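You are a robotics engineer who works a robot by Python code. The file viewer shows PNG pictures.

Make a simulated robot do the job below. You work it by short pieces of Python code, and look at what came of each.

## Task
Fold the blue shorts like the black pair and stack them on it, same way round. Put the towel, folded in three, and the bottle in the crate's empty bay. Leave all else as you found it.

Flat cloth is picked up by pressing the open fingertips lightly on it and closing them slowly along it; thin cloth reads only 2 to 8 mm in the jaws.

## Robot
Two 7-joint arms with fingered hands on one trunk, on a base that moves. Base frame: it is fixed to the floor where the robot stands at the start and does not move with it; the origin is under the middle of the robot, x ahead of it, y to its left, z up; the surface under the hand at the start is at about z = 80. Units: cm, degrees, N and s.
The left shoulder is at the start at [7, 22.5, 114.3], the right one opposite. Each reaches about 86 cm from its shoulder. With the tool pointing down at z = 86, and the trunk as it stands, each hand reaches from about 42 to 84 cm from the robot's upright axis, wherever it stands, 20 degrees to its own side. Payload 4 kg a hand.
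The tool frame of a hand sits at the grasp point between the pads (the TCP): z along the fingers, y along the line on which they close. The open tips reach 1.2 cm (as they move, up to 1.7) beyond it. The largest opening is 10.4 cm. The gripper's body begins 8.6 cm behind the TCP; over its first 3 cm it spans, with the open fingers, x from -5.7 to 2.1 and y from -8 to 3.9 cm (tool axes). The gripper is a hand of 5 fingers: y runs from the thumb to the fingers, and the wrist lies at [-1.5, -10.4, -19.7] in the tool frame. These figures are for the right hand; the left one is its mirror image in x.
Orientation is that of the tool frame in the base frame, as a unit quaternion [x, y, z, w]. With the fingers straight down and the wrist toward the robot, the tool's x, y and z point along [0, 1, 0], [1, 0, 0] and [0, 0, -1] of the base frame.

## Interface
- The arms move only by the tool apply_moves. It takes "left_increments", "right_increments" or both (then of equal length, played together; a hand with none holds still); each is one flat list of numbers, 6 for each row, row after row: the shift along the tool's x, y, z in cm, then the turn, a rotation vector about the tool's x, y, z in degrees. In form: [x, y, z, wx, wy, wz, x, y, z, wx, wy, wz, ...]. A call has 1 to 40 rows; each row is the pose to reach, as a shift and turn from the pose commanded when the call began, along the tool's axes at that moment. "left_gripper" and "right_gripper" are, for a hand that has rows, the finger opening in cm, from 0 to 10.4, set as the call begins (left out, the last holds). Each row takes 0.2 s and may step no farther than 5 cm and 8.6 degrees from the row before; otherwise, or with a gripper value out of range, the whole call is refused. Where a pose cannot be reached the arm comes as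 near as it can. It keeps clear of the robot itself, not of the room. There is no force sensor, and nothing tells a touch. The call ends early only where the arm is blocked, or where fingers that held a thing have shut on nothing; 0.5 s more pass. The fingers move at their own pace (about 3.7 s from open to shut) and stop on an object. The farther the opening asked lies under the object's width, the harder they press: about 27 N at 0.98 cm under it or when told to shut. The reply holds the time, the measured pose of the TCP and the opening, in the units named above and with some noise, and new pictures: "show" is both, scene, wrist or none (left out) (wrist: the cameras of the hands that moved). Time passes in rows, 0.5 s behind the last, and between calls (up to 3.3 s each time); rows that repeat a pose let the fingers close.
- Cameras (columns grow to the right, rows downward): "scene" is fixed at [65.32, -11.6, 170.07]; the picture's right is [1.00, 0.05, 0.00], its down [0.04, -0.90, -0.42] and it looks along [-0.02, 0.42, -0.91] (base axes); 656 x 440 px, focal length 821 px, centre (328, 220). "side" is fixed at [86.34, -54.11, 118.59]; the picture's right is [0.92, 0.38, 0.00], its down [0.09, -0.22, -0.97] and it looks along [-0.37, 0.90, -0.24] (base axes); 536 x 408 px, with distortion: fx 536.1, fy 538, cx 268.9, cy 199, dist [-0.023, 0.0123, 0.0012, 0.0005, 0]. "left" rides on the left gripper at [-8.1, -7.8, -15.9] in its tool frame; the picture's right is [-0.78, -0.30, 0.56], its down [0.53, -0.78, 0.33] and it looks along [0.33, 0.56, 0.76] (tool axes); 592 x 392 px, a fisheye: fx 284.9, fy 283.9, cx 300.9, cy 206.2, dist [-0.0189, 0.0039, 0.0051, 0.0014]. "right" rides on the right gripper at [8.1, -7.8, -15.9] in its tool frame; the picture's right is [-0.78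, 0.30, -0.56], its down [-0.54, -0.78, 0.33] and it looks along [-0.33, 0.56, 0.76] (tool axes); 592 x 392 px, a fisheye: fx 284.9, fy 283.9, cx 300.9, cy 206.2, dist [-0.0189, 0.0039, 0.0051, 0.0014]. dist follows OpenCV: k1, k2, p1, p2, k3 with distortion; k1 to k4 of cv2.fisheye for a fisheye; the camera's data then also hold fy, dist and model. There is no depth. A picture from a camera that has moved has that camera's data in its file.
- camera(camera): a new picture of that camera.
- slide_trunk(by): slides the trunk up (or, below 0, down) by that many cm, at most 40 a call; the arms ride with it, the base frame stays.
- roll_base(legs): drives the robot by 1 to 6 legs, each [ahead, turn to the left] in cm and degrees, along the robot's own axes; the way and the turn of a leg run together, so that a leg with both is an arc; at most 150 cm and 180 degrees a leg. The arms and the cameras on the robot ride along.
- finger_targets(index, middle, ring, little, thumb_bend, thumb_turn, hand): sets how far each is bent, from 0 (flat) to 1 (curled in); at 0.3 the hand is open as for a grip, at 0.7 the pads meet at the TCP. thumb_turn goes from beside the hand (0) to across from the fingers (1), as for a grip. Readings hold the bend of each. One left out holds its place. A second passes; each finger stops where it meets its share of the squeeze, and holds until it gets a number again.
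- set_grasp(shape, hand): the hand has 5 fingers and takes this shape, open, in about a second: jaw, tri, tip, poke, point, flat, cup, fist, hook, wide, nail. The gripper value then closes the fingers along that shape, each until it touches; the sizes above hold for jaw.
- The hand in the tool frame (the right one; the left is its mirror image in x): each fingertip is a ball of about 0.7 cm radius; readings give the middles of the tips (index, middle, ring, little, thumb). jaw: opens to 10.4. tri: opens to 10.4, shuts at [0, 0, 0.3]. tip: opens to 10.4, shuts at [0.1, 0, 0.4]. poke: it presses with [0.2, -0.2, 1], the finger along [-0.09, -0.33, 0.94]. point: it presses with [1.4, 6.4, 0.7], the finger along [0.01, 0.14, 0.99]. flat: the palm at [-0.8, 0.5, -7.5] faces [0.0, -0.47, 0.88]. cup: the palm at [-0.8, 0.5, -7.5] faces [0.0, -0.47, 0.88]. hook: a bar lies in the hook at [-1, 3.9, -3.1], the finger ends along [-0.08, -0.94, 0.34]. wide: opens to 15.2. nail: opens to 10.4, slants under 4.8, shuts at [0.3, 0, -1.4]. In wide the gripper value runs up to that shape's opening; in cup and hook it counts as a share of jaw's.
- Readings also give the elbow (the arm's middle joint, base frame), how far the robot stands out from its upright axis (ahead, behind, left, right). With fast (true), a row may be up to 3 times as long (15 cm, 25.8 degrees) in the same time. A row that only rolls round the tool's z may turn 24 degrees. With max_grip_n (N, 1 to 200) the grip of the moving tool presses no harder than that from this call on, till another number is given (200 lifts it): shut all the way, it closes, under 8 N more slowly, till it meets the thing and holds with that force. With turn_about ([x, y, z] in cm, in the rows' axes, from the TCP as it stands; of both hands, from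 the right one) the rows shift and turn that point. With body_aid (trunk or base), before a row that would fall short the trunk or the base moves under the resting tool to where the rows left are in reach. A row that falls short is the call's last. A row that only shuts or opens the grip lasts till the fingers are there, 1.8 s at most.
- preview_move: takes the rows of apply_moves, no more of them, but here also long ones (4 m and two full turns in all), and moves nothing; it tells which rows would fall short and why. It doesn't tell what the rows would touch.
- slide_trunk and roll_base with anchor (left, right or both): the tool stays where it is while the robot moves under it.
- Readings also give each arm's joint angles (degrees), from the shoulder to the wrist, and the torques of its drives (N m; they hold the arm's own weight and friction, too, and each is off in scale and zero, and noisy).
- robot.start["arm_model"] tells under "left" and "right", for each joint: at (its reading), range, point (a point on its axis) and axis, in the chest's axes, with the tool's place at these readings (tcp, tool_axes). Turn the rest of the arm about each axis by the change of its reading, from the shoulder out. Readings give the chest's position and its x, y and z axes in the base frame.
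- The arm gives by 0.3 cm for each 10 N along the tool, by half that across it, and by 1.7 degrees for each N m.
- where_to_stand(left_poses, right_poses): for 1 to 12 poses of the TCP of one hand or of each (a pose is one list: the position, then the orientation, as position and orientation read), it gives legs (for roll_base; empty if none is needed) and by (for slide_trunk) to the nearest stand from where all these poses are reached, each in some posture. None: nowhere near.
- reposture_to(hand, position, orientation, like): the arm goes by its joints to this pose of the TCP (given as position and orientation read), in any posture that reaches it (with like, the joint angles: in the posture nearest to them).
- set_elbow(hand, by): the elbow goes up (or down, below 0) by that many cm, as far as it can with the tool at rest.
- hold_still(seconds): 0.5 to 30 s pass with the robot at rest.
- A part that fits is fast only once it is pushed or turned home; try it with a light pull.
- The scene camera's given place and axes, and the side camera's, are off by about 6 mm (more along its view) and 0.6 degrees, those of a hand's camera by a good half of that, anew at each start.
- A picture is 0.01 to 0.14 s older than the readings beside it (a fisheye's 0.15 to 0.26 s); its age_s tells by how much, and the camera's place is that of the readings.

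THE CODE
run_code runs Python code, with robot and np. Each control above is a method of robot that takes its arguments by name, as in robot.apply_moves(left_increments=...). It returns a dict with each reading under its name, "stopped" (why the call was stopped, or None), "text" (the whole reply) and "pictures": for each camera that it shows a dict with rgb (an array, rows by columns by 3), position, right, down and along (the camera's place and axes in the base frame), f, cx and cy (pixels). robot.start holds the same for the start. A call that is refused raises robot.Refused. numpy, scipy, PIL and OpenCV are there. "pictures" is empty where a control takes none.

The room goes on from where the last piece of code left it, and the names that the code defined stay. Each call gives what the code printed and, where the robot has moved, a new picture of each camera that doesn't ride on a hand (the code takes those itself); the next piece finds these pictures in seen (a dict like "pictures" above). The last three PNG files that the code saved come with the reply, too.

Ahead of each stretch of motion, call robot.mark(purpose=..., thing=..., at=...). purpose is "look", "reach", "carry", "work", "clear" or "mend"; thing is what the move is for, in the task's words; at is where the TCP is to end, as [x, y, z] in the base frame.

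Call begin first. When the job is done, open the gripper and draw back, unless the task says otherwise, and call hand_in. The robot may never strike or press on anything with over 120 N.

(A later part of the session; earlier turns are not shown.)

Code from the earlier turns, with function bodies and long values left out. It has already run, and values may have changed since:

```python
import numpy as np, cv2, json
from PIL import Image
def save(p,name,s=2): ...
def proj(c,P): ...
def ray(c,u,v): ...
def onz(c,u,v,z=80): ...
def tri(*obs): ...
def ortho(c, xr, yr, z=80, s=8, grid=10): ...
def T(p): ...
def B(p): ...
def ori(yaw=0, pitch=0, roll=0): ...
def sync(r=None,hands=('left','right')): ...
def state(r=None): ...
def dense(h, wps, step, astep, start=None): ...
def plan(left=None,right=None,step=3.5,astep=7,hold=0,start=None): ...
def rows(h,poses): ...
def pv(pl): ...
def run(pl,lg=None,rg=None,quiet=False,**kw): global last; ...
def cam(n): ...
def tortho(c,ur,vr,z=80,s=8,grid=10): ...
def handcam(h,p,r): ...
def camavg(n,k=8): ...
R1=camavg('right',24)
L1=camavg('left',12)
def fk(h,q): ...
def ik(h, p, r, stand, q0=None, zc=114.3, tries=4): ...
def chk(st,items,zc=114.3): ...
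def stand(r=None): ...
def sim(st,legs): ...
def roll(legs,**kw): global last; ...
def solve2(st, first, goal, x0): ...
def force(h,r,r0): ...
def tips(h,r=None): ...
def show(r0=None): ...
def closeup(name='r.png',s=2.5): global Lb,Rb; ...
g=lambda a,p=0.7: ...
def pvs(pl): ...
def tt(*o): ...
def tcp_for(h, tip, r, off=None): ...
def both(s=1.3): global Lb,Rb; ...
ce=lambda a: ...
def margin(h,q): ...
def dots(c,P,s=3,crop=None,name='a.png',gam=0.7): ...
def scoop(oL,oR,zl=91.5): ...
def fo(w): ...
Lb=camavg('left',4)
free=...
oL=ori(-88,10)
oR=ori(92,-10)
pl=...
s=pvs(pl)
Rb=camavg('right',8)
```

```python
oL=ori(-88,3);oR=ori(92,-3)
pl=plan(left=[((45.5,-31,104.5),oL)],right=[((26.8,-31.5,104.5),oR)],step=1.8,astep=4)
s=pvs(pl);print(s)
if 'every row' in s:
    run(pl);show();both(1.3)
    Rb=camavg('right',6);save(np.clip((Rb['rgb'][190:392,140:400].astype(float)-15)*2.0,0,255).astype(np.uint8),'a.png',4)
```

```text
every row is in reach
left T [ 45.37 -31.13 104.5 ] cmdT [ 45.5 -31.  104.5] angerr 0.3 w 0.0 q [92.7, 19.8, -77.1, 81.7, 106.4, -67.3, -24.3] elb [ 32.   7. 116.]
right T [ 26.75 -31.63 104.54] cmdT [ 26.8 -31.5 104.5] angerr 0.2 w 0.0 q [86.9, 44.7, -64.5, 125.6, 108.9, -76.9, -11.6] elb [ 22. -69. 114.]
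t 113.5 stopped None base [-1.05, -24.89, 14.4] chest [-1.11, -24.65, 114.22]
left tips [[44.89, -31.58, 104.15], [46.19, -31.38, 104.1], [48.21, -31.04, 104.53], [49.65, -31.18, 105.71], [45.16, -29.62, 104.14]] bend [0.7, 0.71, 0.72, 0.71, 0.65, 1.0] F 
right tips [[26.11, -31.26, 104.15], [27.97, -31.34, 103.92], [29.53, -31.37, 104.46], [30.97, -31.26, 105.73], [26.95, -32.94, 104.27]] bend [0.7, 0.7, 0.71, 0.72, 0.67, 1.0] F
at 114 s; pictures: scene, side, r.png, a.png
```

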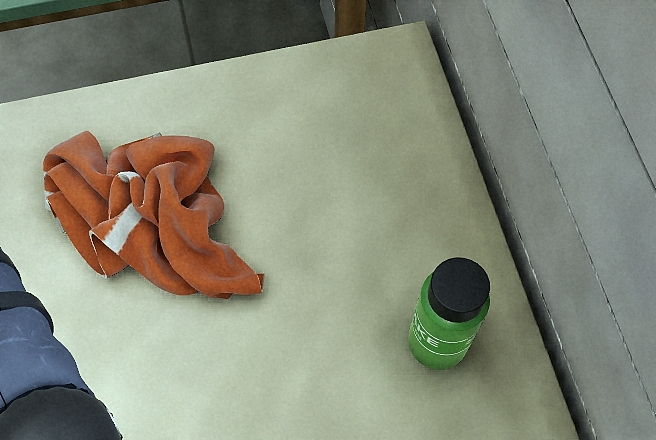

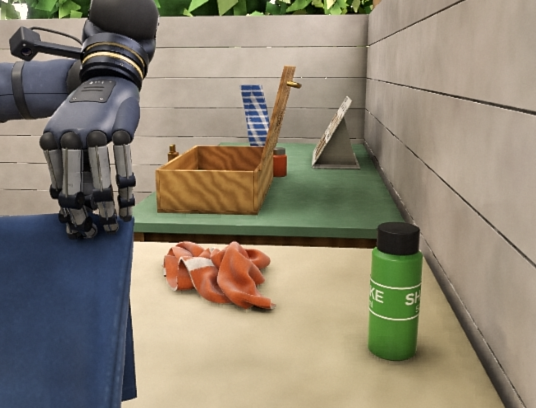

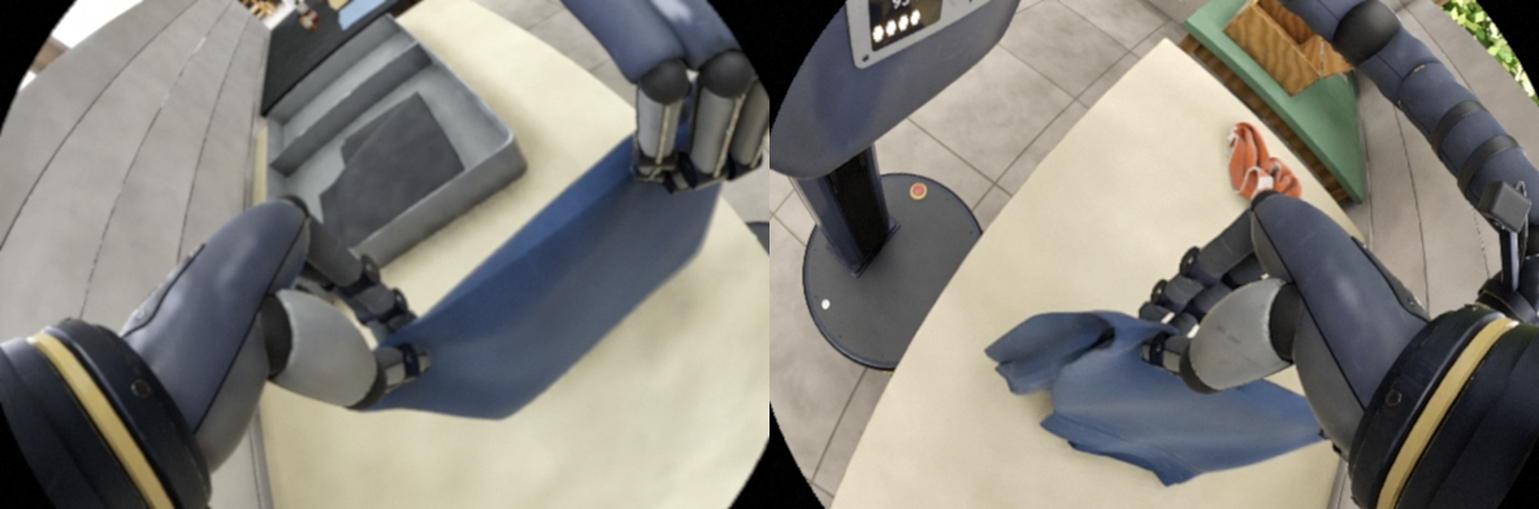

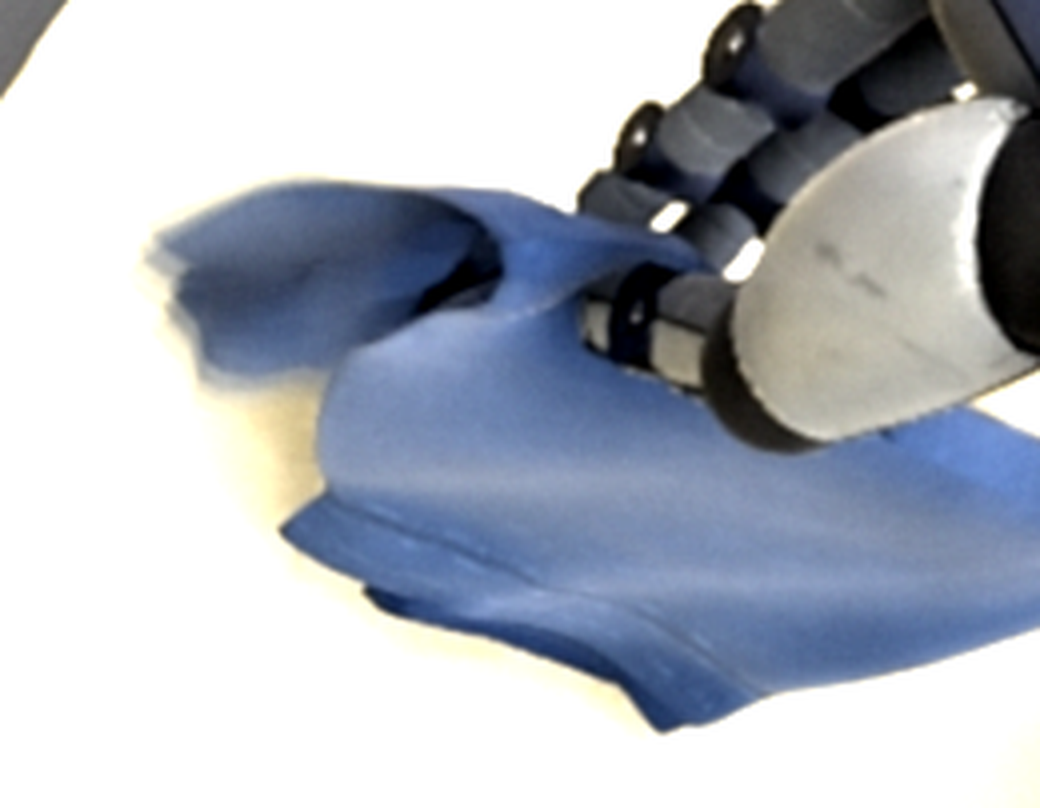

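```python
last=robot.slide_trunk(by=13);sync();state()
Lg=solve2(stand(),[[-6,-78]],np.array([-4,-82,18]),[55,0,8,98])
roll(Lg);show();both(1.3)
```

```text
left T [ 45.49 -31.06 117.45] cmdT [ 45.49 -31.06 117.45] angerr 0.0 w 0.0 q [92.8, 19.8, -77.3, 81.8, 106.5, -67.1, -24.3] elb [ 32.   7. 129.]
right T [ 26.89 -31.59 117.46] cmdT [ 26.89 -31.59 117.46] angerr 0.0 w 0.0 q [86.9, 44.7, -64.7, 125.5, 109.0, -76.8, -11.9] elb [ 22. -69. 127.]
t 119.3 stopped None base [-1.05, -24.89, 14.4] chest [-1.02, -24.55, 127.23]
legs [[-6.0, -78.0], [62.4, -4.7], [0.5, 103.0]] end [ -4. -82.  18.] u range -12.3 -4.0
left T [ 47.6  -71.11 117.47] cmdT [ 47.6  -71.11 117.47] angerr 0.0 w 0.0 q [92.7, 19.8, -77.2, 81.8, 106.4, -67.2, -24.3] elb [ 22. -40. 129.]
right T [ 30.33 -77.9  117.49] cmdT [ 30.33 -77.9  117.49] angerr 0.0 w 0.0 q [86.9, 44.6, -64.7, 125.5, 108.8, -76.8, -11.7] elb [  38. -115.  127.]
t 130.7 stopped None base [18.63, -80.1, 34.0] chest [18.44, -80.11, 127.25]
stand [ -5.2 -82.1  17.3]
left tips [[47.26, -71.79, 116.97], [48.86, -70.73, 117.08], [50.24, -70.05, 117.5], [51.65, -69.69, 118.69], [46.93, -69.83, 117.01]] bend [0.68, 0.71, 0.72, 0.71, 0.66, 1.0] F 
right tips [[29.62, -77.8, 116.93], [31.43, -77.16, 116.87], [32.86, -76.7, 117.41], [34.18, -76.11, 118.68], [30.94, -78.96, 117.24]] bend [0.7, 0.7, 0.71, 0.72, 0.67, 1.0] F
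at 131 s; pictures: scene, side, r.png
```

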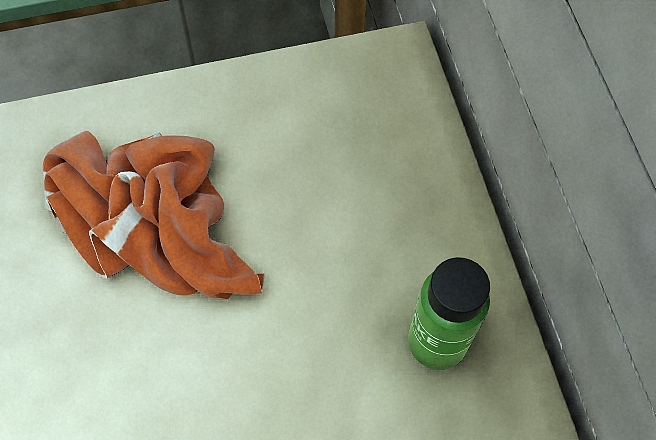

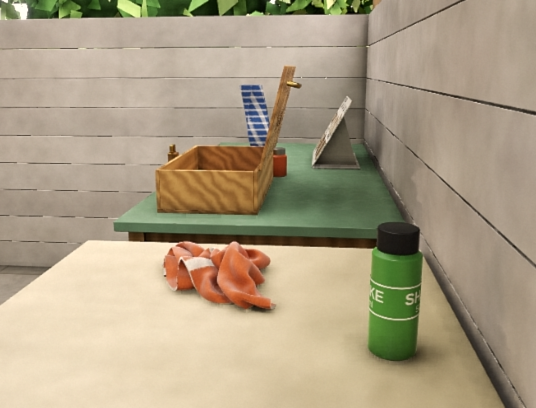

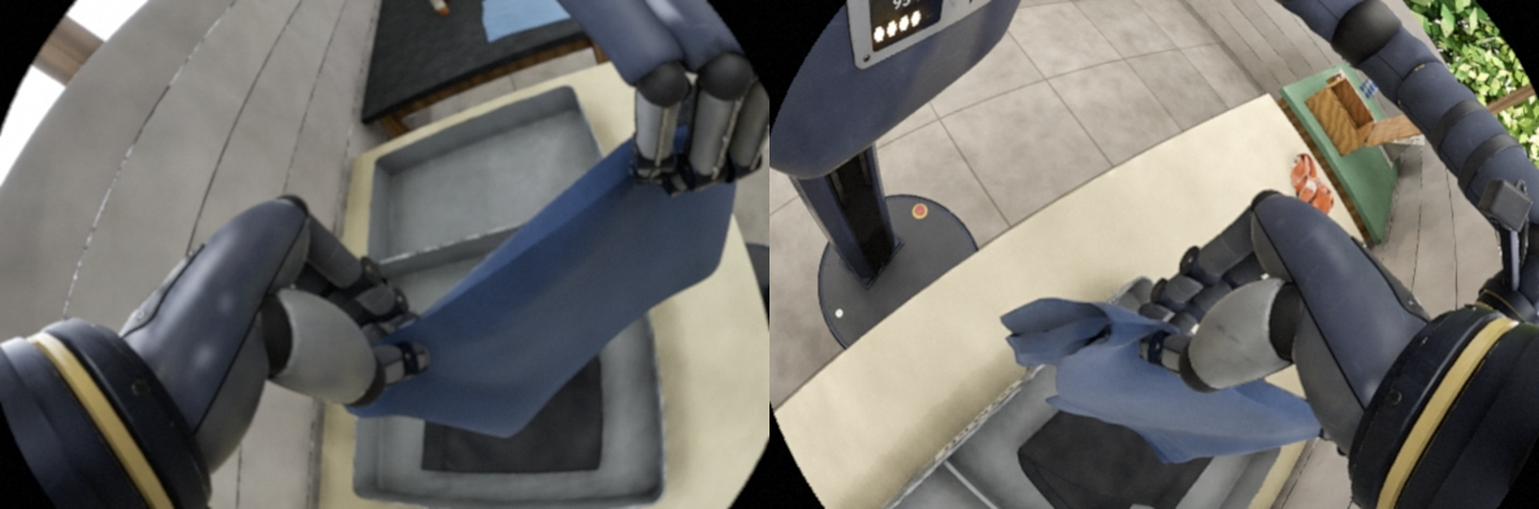

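```python
save(g(tortho(Lb,(25,85),(-130,-50),z=81.2,s=11,grid=5)),'o1.png',1)
print('black spine far',tt((Lb,325,362),(R1,70.5,171)),'spine near',tt((Lb,460,361),(R1,145,299.5)))
def pair(c,ang,z,pL,pR,half=9.3):
    # c: centre (u,v); ang: yaw of the left hand; hands lie across it
    a=np.radians(ang+90);d=np.array([np.cos(a),np.sin(a)])*half
    return ((*(np.array(c)+d),z),ori(ang,pL)),((*(np.array(c)-d),z),ori(ang+180,pR))
W=[pair((44,-75),-48,117,5,-8),pair((51,-75.3),-25,116,5,-14),pair((60,-75.3),-1,113,5,-20),pair((66.5,-75.3),-1,107.5,5,-24),pair((64.5,-75.3),-1,103.5,8,-24),pair((54,-75.3),-1,94,16,-24),pair((46.5,-75.3),-1,87.5,24,-25),pair((43,-75.3),-1,84.5,25,-25)]
pl=plan(left=[w[0] for w in W],right=[w[1] for w in W],step=3,astep=6)
print(len(pl['left']),pvs(pl))
```

```text
black spine far (array([ 63.6, -60.6,  87.4]), [0.58, 0.58]) spine near (array([ 40.4, -60.6,  85.8]), [0.67, 0.67])
29 every row is in reach
at 133 s; pictures: scene, side, o1.png
```

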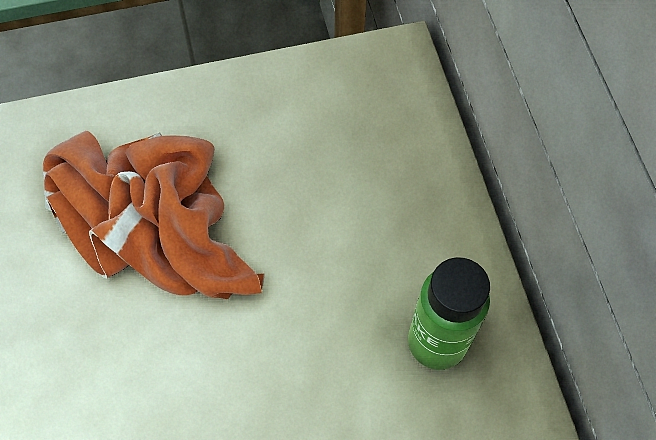

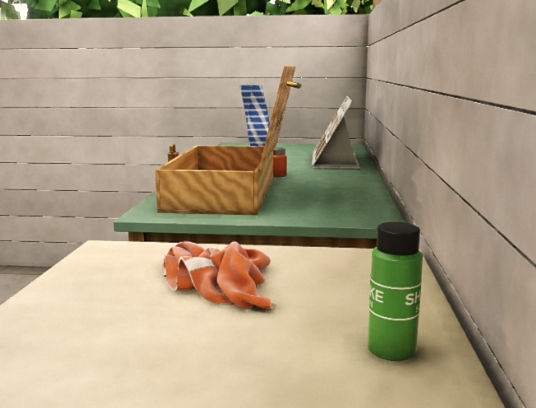

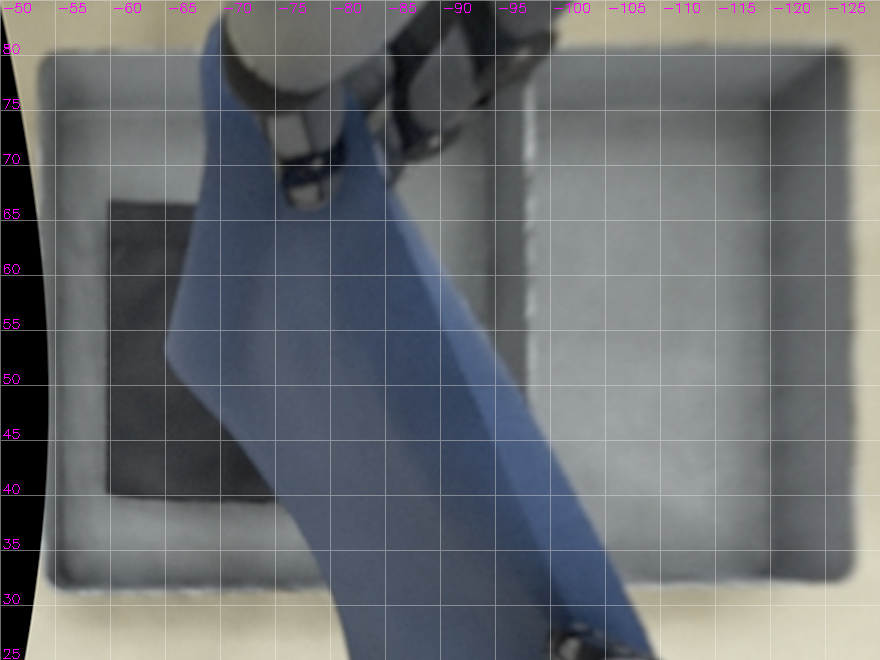

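```python
cv_=-74.6
W=[pair((44,cv_),-48,117,5,-8),pair((52,cv_),-25,116,5,-14),pair((62,cv_),-1,113,5,-21),pair((68.5,cv_),-1,108.5,5,-25),pair((68.5,cv_),-1,107,5,-25),pair((65,cv_),-1,103.5,8,-25),pair((58,cv_),-1,98,13,-25)]
pl=plan(left=[w[0] for w in W],right=[w[1] for w in W],step=2.4,astep=5)
s=pvs(pl);print(len(pl['left']),s)
if 'every row' in s:
    run(pl);show();both(1.4)
```

```text
28 right hand would fall short: row 20 (row 20: the arm is stretched; short by 0.4 cm and 0.0 degrees; another posture of the arm reaches the last pose; with body_aid the robot looks for a place from which the rows are in reach)
at 133 s; pictures: scene, side
```

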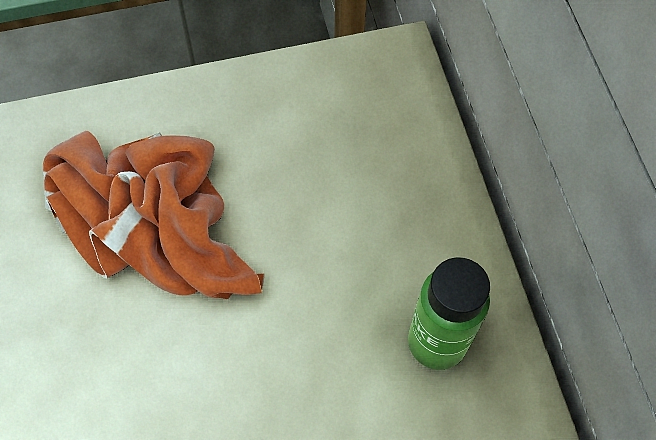

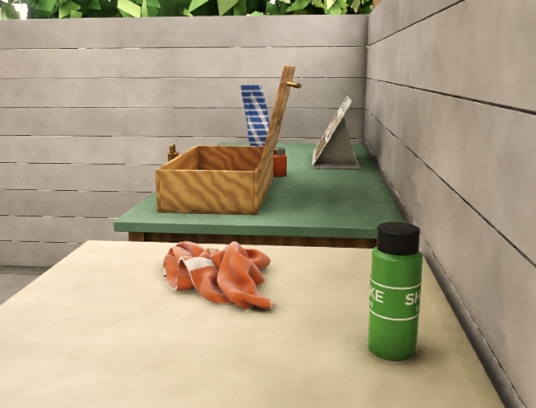

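```python
W=[pair((44,cv_),-48,117,5,-8),pair((52,cv_),-25,116,5,-15),pair((62,cv_),-1,112.5,8,-24),pair((68,cv_),-1,107.5,12,-29),pair((64.5,cv_),-1,103.5,14,-28),pair((58,cv_),-1,98,17,-26)]
pl=plan(left=[w[0] for w in W],right=[w[1] for w in W],step=2.4,astep=5)
s=pvs(pl);print(len(pl['left']),s)
if 'every row' in s:
    run(pl);show();both(1.4)
```

```text
27 every row is in reach
left T [ 58.13 -65.4   98.05] cmdT [ 58.16 -65.3   98.  ] angerr 0.3 w 0.0 q [80.2, 17.9, -100.0, 85.2, 26.9, -50.6, 77.5] elb [ 22. -41. 121.]
right T [ 57.82 -83.85  98.06] cmdT [ 57.84 -83.9   98.  ] angerr 0.4 w 0.0 q [82.0, 30.9, -88.6, 71.1, 93.4, -91.0, -122.0] elb [  40. -107.  123.]
t 138.9 stopped None base [18.64, -80.1, 34.0] chest [18.4, -80.11, 127.18]
left tips [[58.73, -65.98, 97.69], [58.47, -64.09, 97.62], [58.18, -62.56, 98.09], [58.09, -61.12, 99.29], [56.75, -65.27, 97.35]] bend [0.68, 0.71, 0.72, 0.71, 0.66, 1.0] F 
right tips [[57.64, -84.5, 97.4], [57.84, -82.55, 97.38], [57.81, -81.01, 97.93], [57.2, -79.6, 99.04], [59.14, -84.0, 98.35]] bend [0.69, 0.7, 0.71, 0.72, 0.67, 1.0] F
at 139 s; pictures: scene, side, r.png
```

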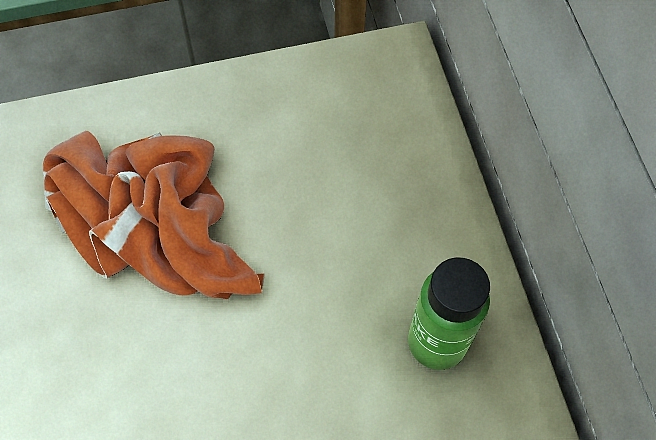

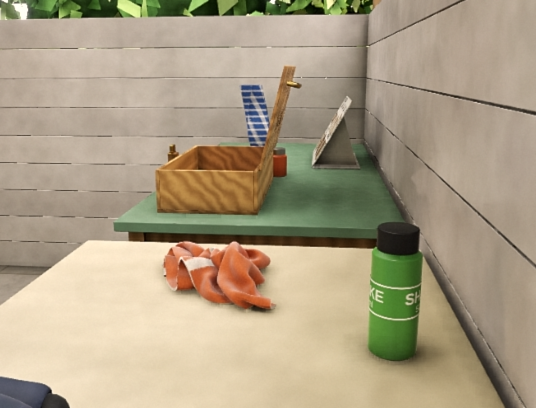

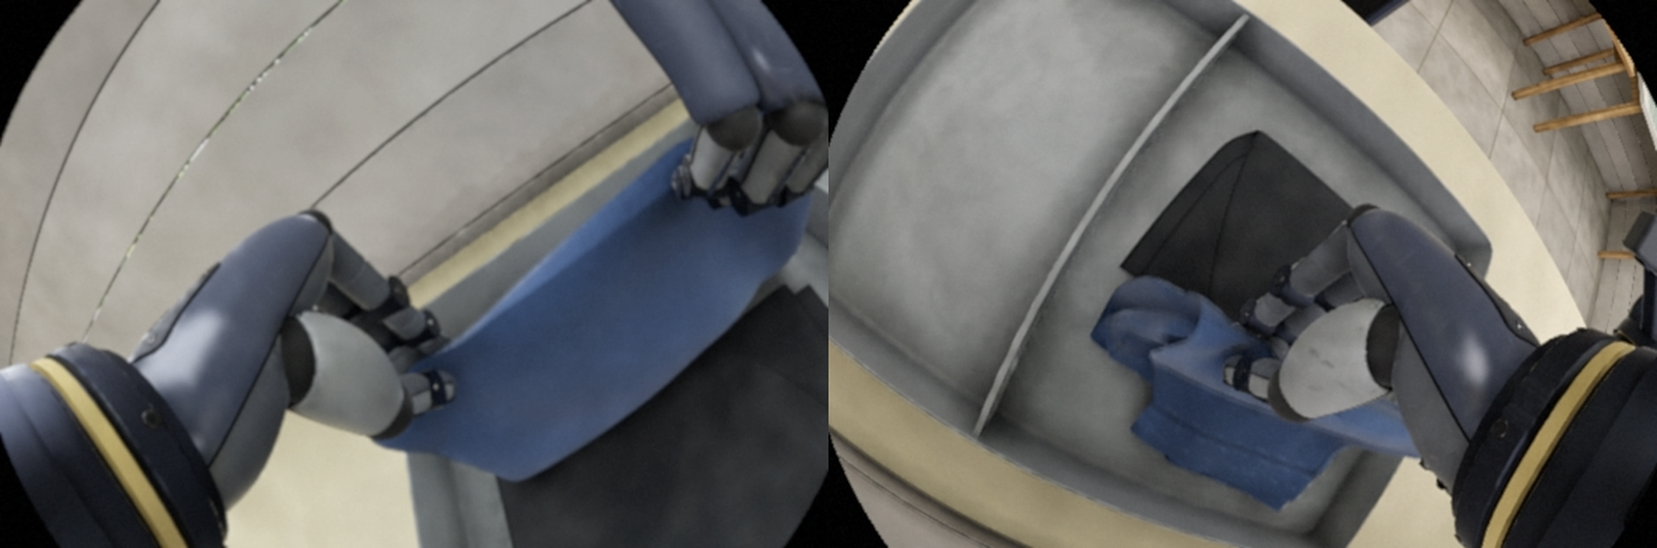

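```python
save(g(tortho(Rb,(28,82),(-102,-50),z=81.5,s=14,grid=5)),'o1.png',1)
save(g(tortho(Lb,(28,82),(-102,-50),z=81.5,s=14,grid=5)),'o2.png',1)
```

```text
at 139 s; pictures: o1.png, o2.png
```

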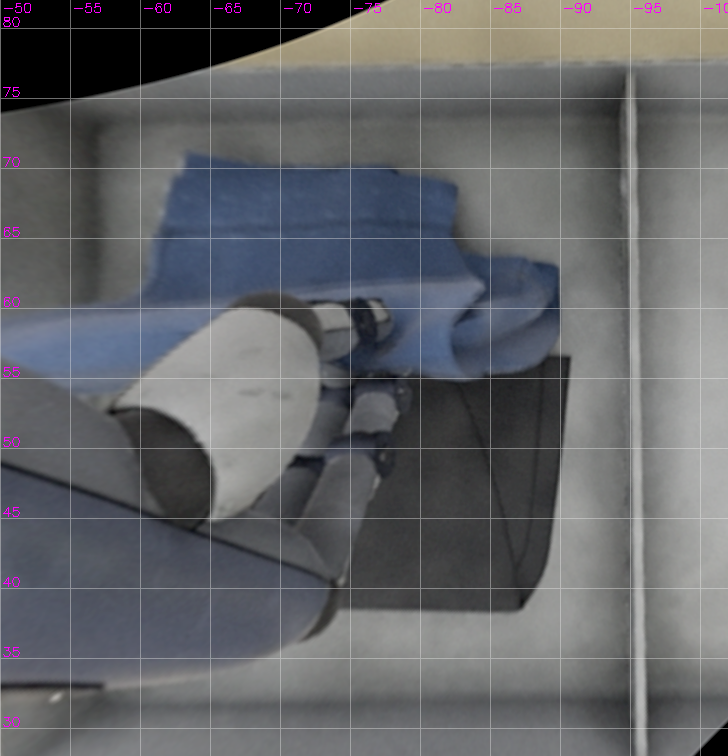

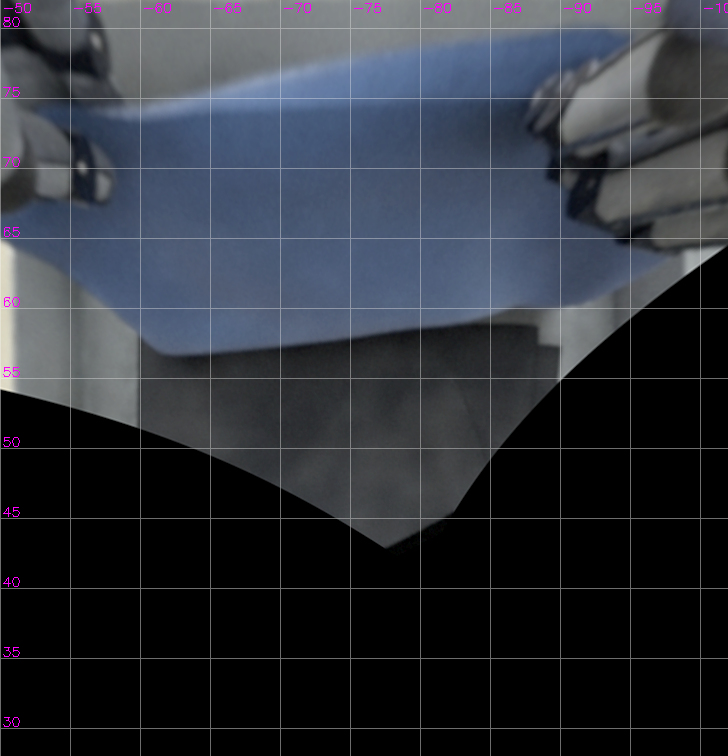

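```python
cv_=-73.8
W=[pair((50,cv_-0.3),-1,92,20,-24),pair((44.5,cv_),-1,87.3,23,-21),pair((42.2,cv_),-1,84.3,24,-19)]
p1=plan(left=[w[0] for w in W],right=[w[1] for w in W],step=1.8,astep=5)
W2=[pair((42.1,cv_),-1,84.4,23,-18),pair((41.2,cv_),-1,85.5,12,-6),pair((41.0,cv_),-1,89,8,-4)]
p2=plan(left=[w[0] for w in W2],right=[w[1] for w in W2],step=1.0,astep=3,start={h:p1[h][-1] for h in p1})
p2={h:[p2[h][0]]*3+p2[h] for h in p2}
s=pvs({h:p1[h]+p2[h] for h in p1});print(s)
if 'every row' in s:
    run(p1);closeup('a.png')
    robot.mark(purpose='clear',thing='blue shorts on the black pair',at=B((41,cv_,89)).tolist())
    run(p2,lg=4,rg=4);both(1.4)
```

```text
every row is in reach
left T [ 42.38 -64.64  84.48] cmdT [ 42.36 -64.5   84.3 ] angerr 0.8 w 0.0 q [57.0, 30.6, -107.0, 105.2, -17.7, -61.4, 100.9] elb [ 13. -37. 111.]
right T [ 42.04 -83.09  84.37] cmdT [ 42.04 -83.1   84.3 ] angerr 0.5 w 0.0 q [67.4, 35.0, -95.4, 92.7, 87.7, -76.8, -104.6] elb [  38. -110.  116.]
t 142.8 stopped None base [18.64, -80.1, 34.0] chest [18.4, -80.1, 127.16]
left T [ 41.1  -64.51  88.97] cmdT [ 41.16 -64.5   89.  ] angerr 0.2 w 4.06 q [69.8, 31.0, -105.5, 111.7, 15.7, -63.4, 87.2] elb [ 16. -36. 117.]
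right T [ 40.84 -83.11  89.  ] cmdT [ 40.84 -83.1   89.  ] angerr 0.2 w 4.13 q [68.6, 34.1, -89.9, 85.9, 104.1, -88.6, -112.0] elb [  38. -110.  117.]
t 145.7 stopped None base [18.63, -80.1, 34.0] chest [18.41, -80.11, 127.28]
at 146 s; pictures: scene, side, a.png, r.png
```

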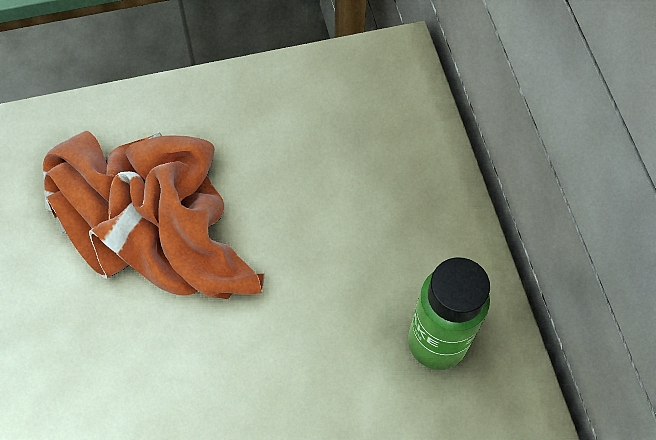

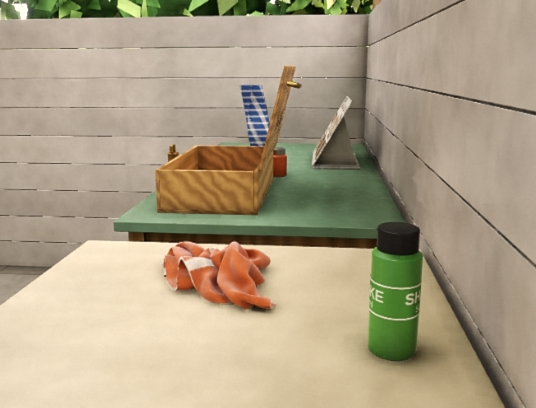

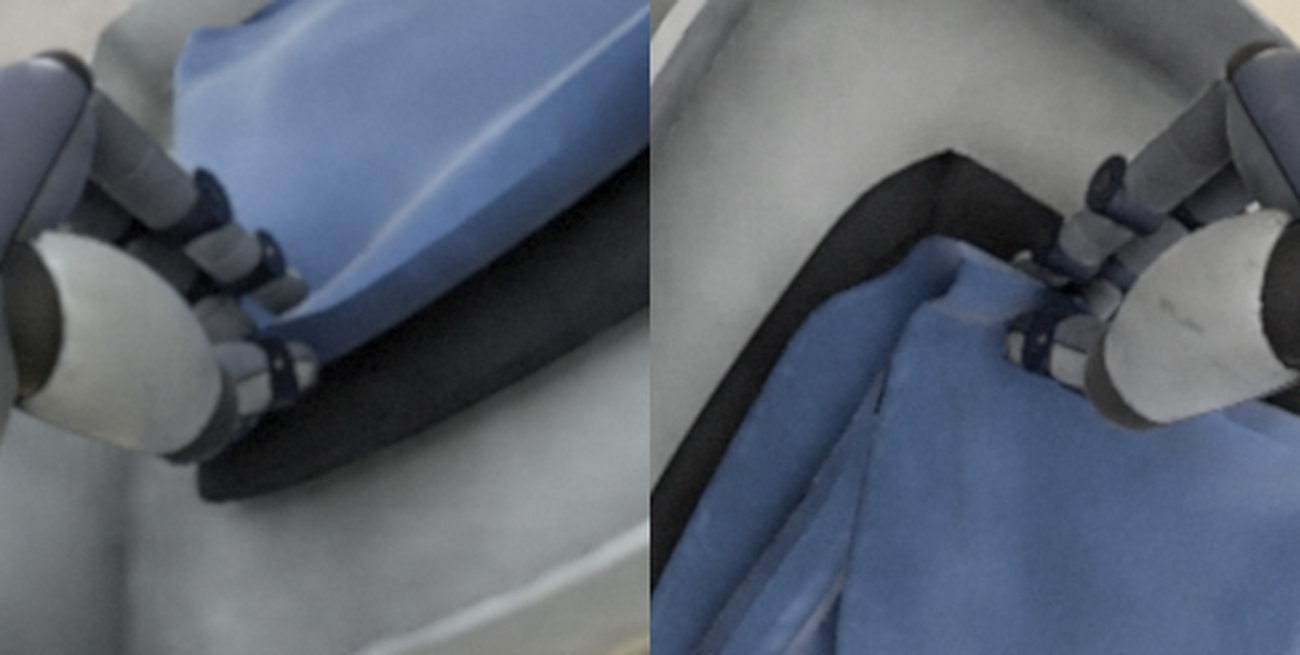

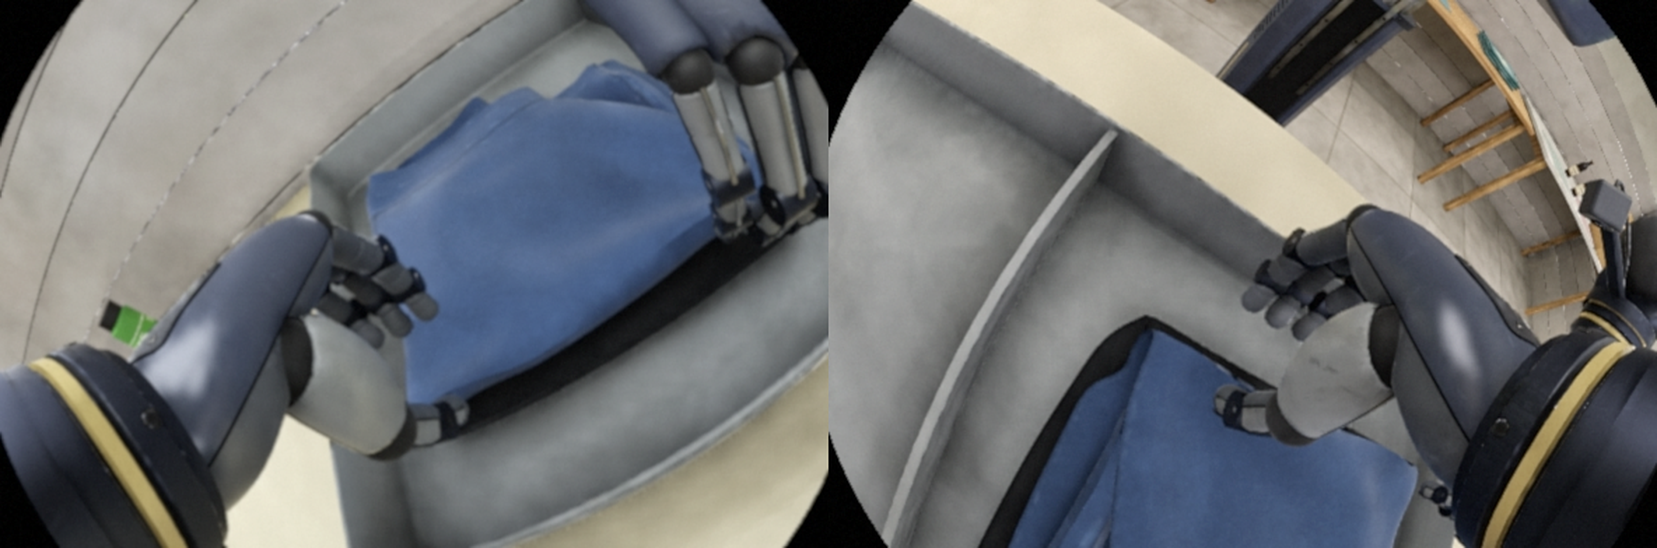

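```python
pl=plan(left=[((41,-60,98),ori(-8,4)),((38,-50,107),ori(-30,0))],right=[((41,-85,99),ori(150,0)),((43,-84,108),ori(40,0))],step=3.5,astep=8)
s=pvs(pl);print(s)
if 'every row' in s:
    robot.mark(purpose='clear',thing='blue shorts on the black pair',at=B((43,-84,108)).tolist())
    run(pl,lg=6,rg=6);both(1.4)
    save(g(tortho(Rb,(28,82),(-102,-50),z=83,s=14,grid=5)),'o1.png',1)
    save(g(tortho(Lb,(28,82),(-102,-50),z=83,s=14,grid=5)),'o2.png',1)
```

```text
every row is in reach
left T [ 37.96 -49.99 107.05] cmdT [ 38. -50. 107.] angerr 0.2 w 5.88 q [102.8, 59.5, -105.9, 114.1, 89.0, -46.3, 8.3] elb [  4. -27. 130.]
right T [ 42.98 -83.97 108.08] cmdT [ 43. -84. 108.] angerr 0.3 w 5.92 q [85.9, 61.0, -83.5, 132.5, 61.5, -69.5, 53.3] elb [  33. -123.  126.]
t 149.8 stopped None base [18.63, -80.1, 34.0] chest [18.39, -80.1, 126.91]
at 150 s; pictures: scene, side, r.png, o1.png, o2.png
```

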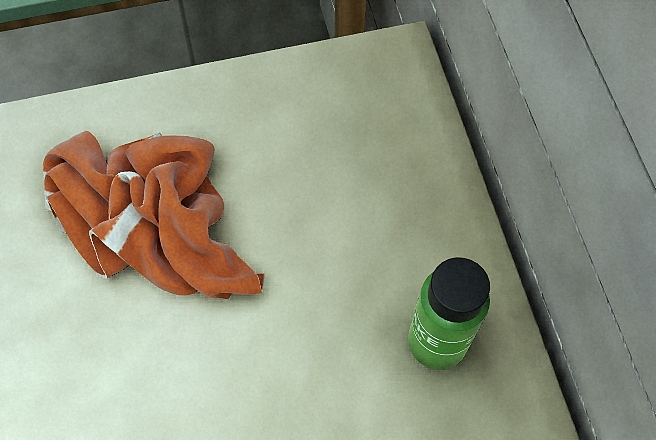

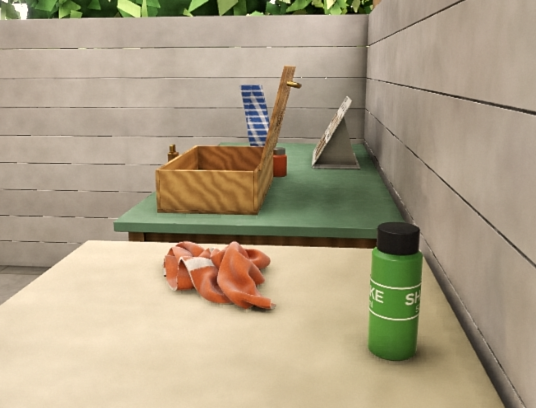

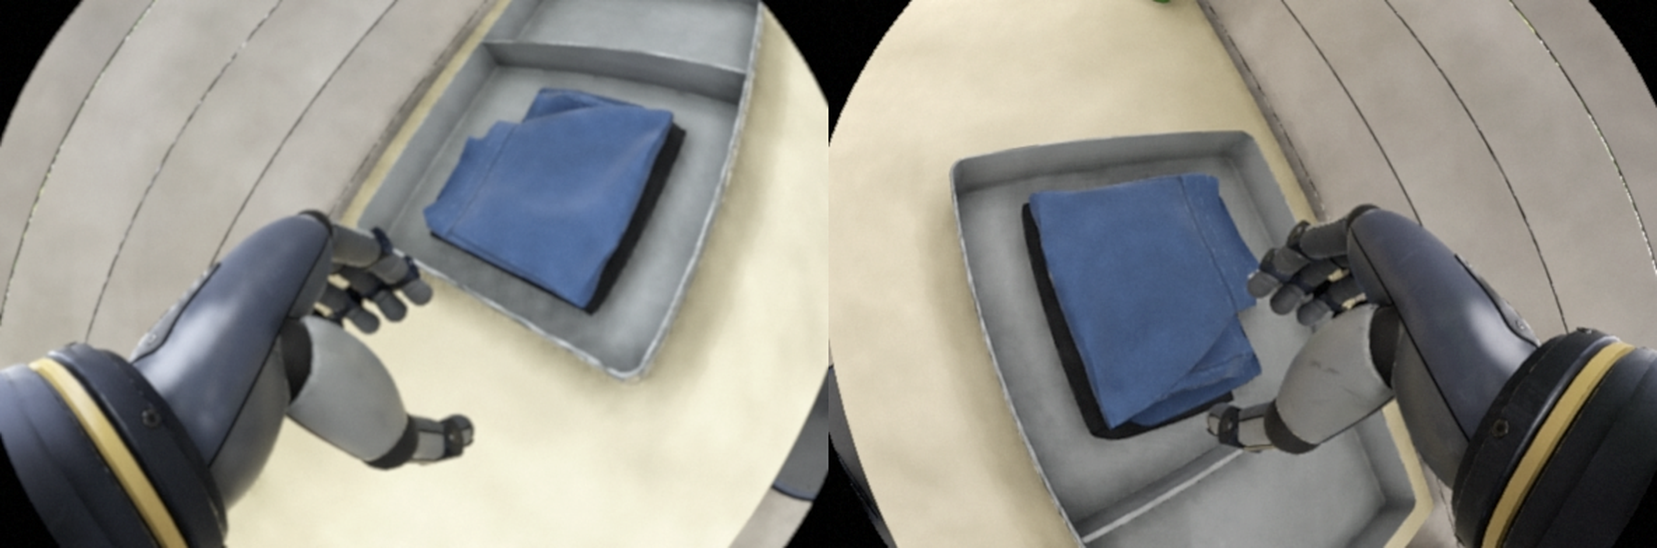

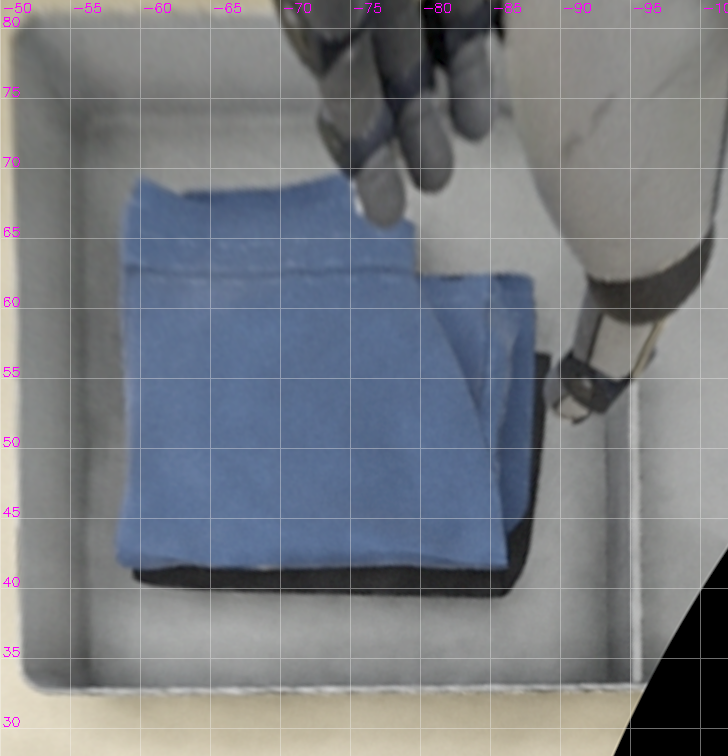

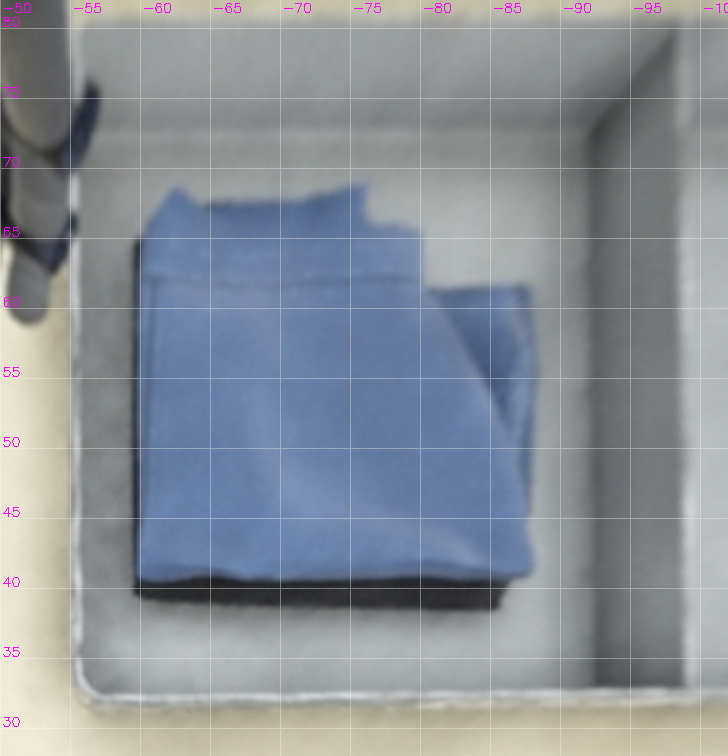

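```python
S1=camavg('scene',16);D1=camavg('side',16)
def zoom(c,y0,y1,x0,x1,s,name,gam=0.8,step=20):
    im=np.array(Image.fromarray(g(c['rgb'],gam)[y0:y1,x0:x1]).resize((int((x1-x0)*s),int((y1-y0)*s)),Image.BICUBIC))
    for x in range((x0//step+1)*step,x1,step):
        q=int((x-x0+.5)*s);cv2.line(im,(q,0),(q,8),(0,0,255),1);cv2.putText(im,str(x),(q-12,22),0,0.42,(0,0,255),1)
    for y in range((y0//step+1)*step,y1,step):
        q=int((y-y0+.5)*s);cv2.line(im,(0,q),(8,q),(0,0,255),1);cv2.putText(im,str(y),(10,q+4),0,0.42,(0,0,255),1)
    Image.fromarray(im).save(name)
zoom(S1,120,310,30,275,5.5,'a.png');zoom(D1,232,318,152,286,10,'b.png',1.1);zoom(L1,170,392,320,510,5,'c.png',1.0)
```

```text
at 150 s; pictures: a.png, b.png, c.png
```

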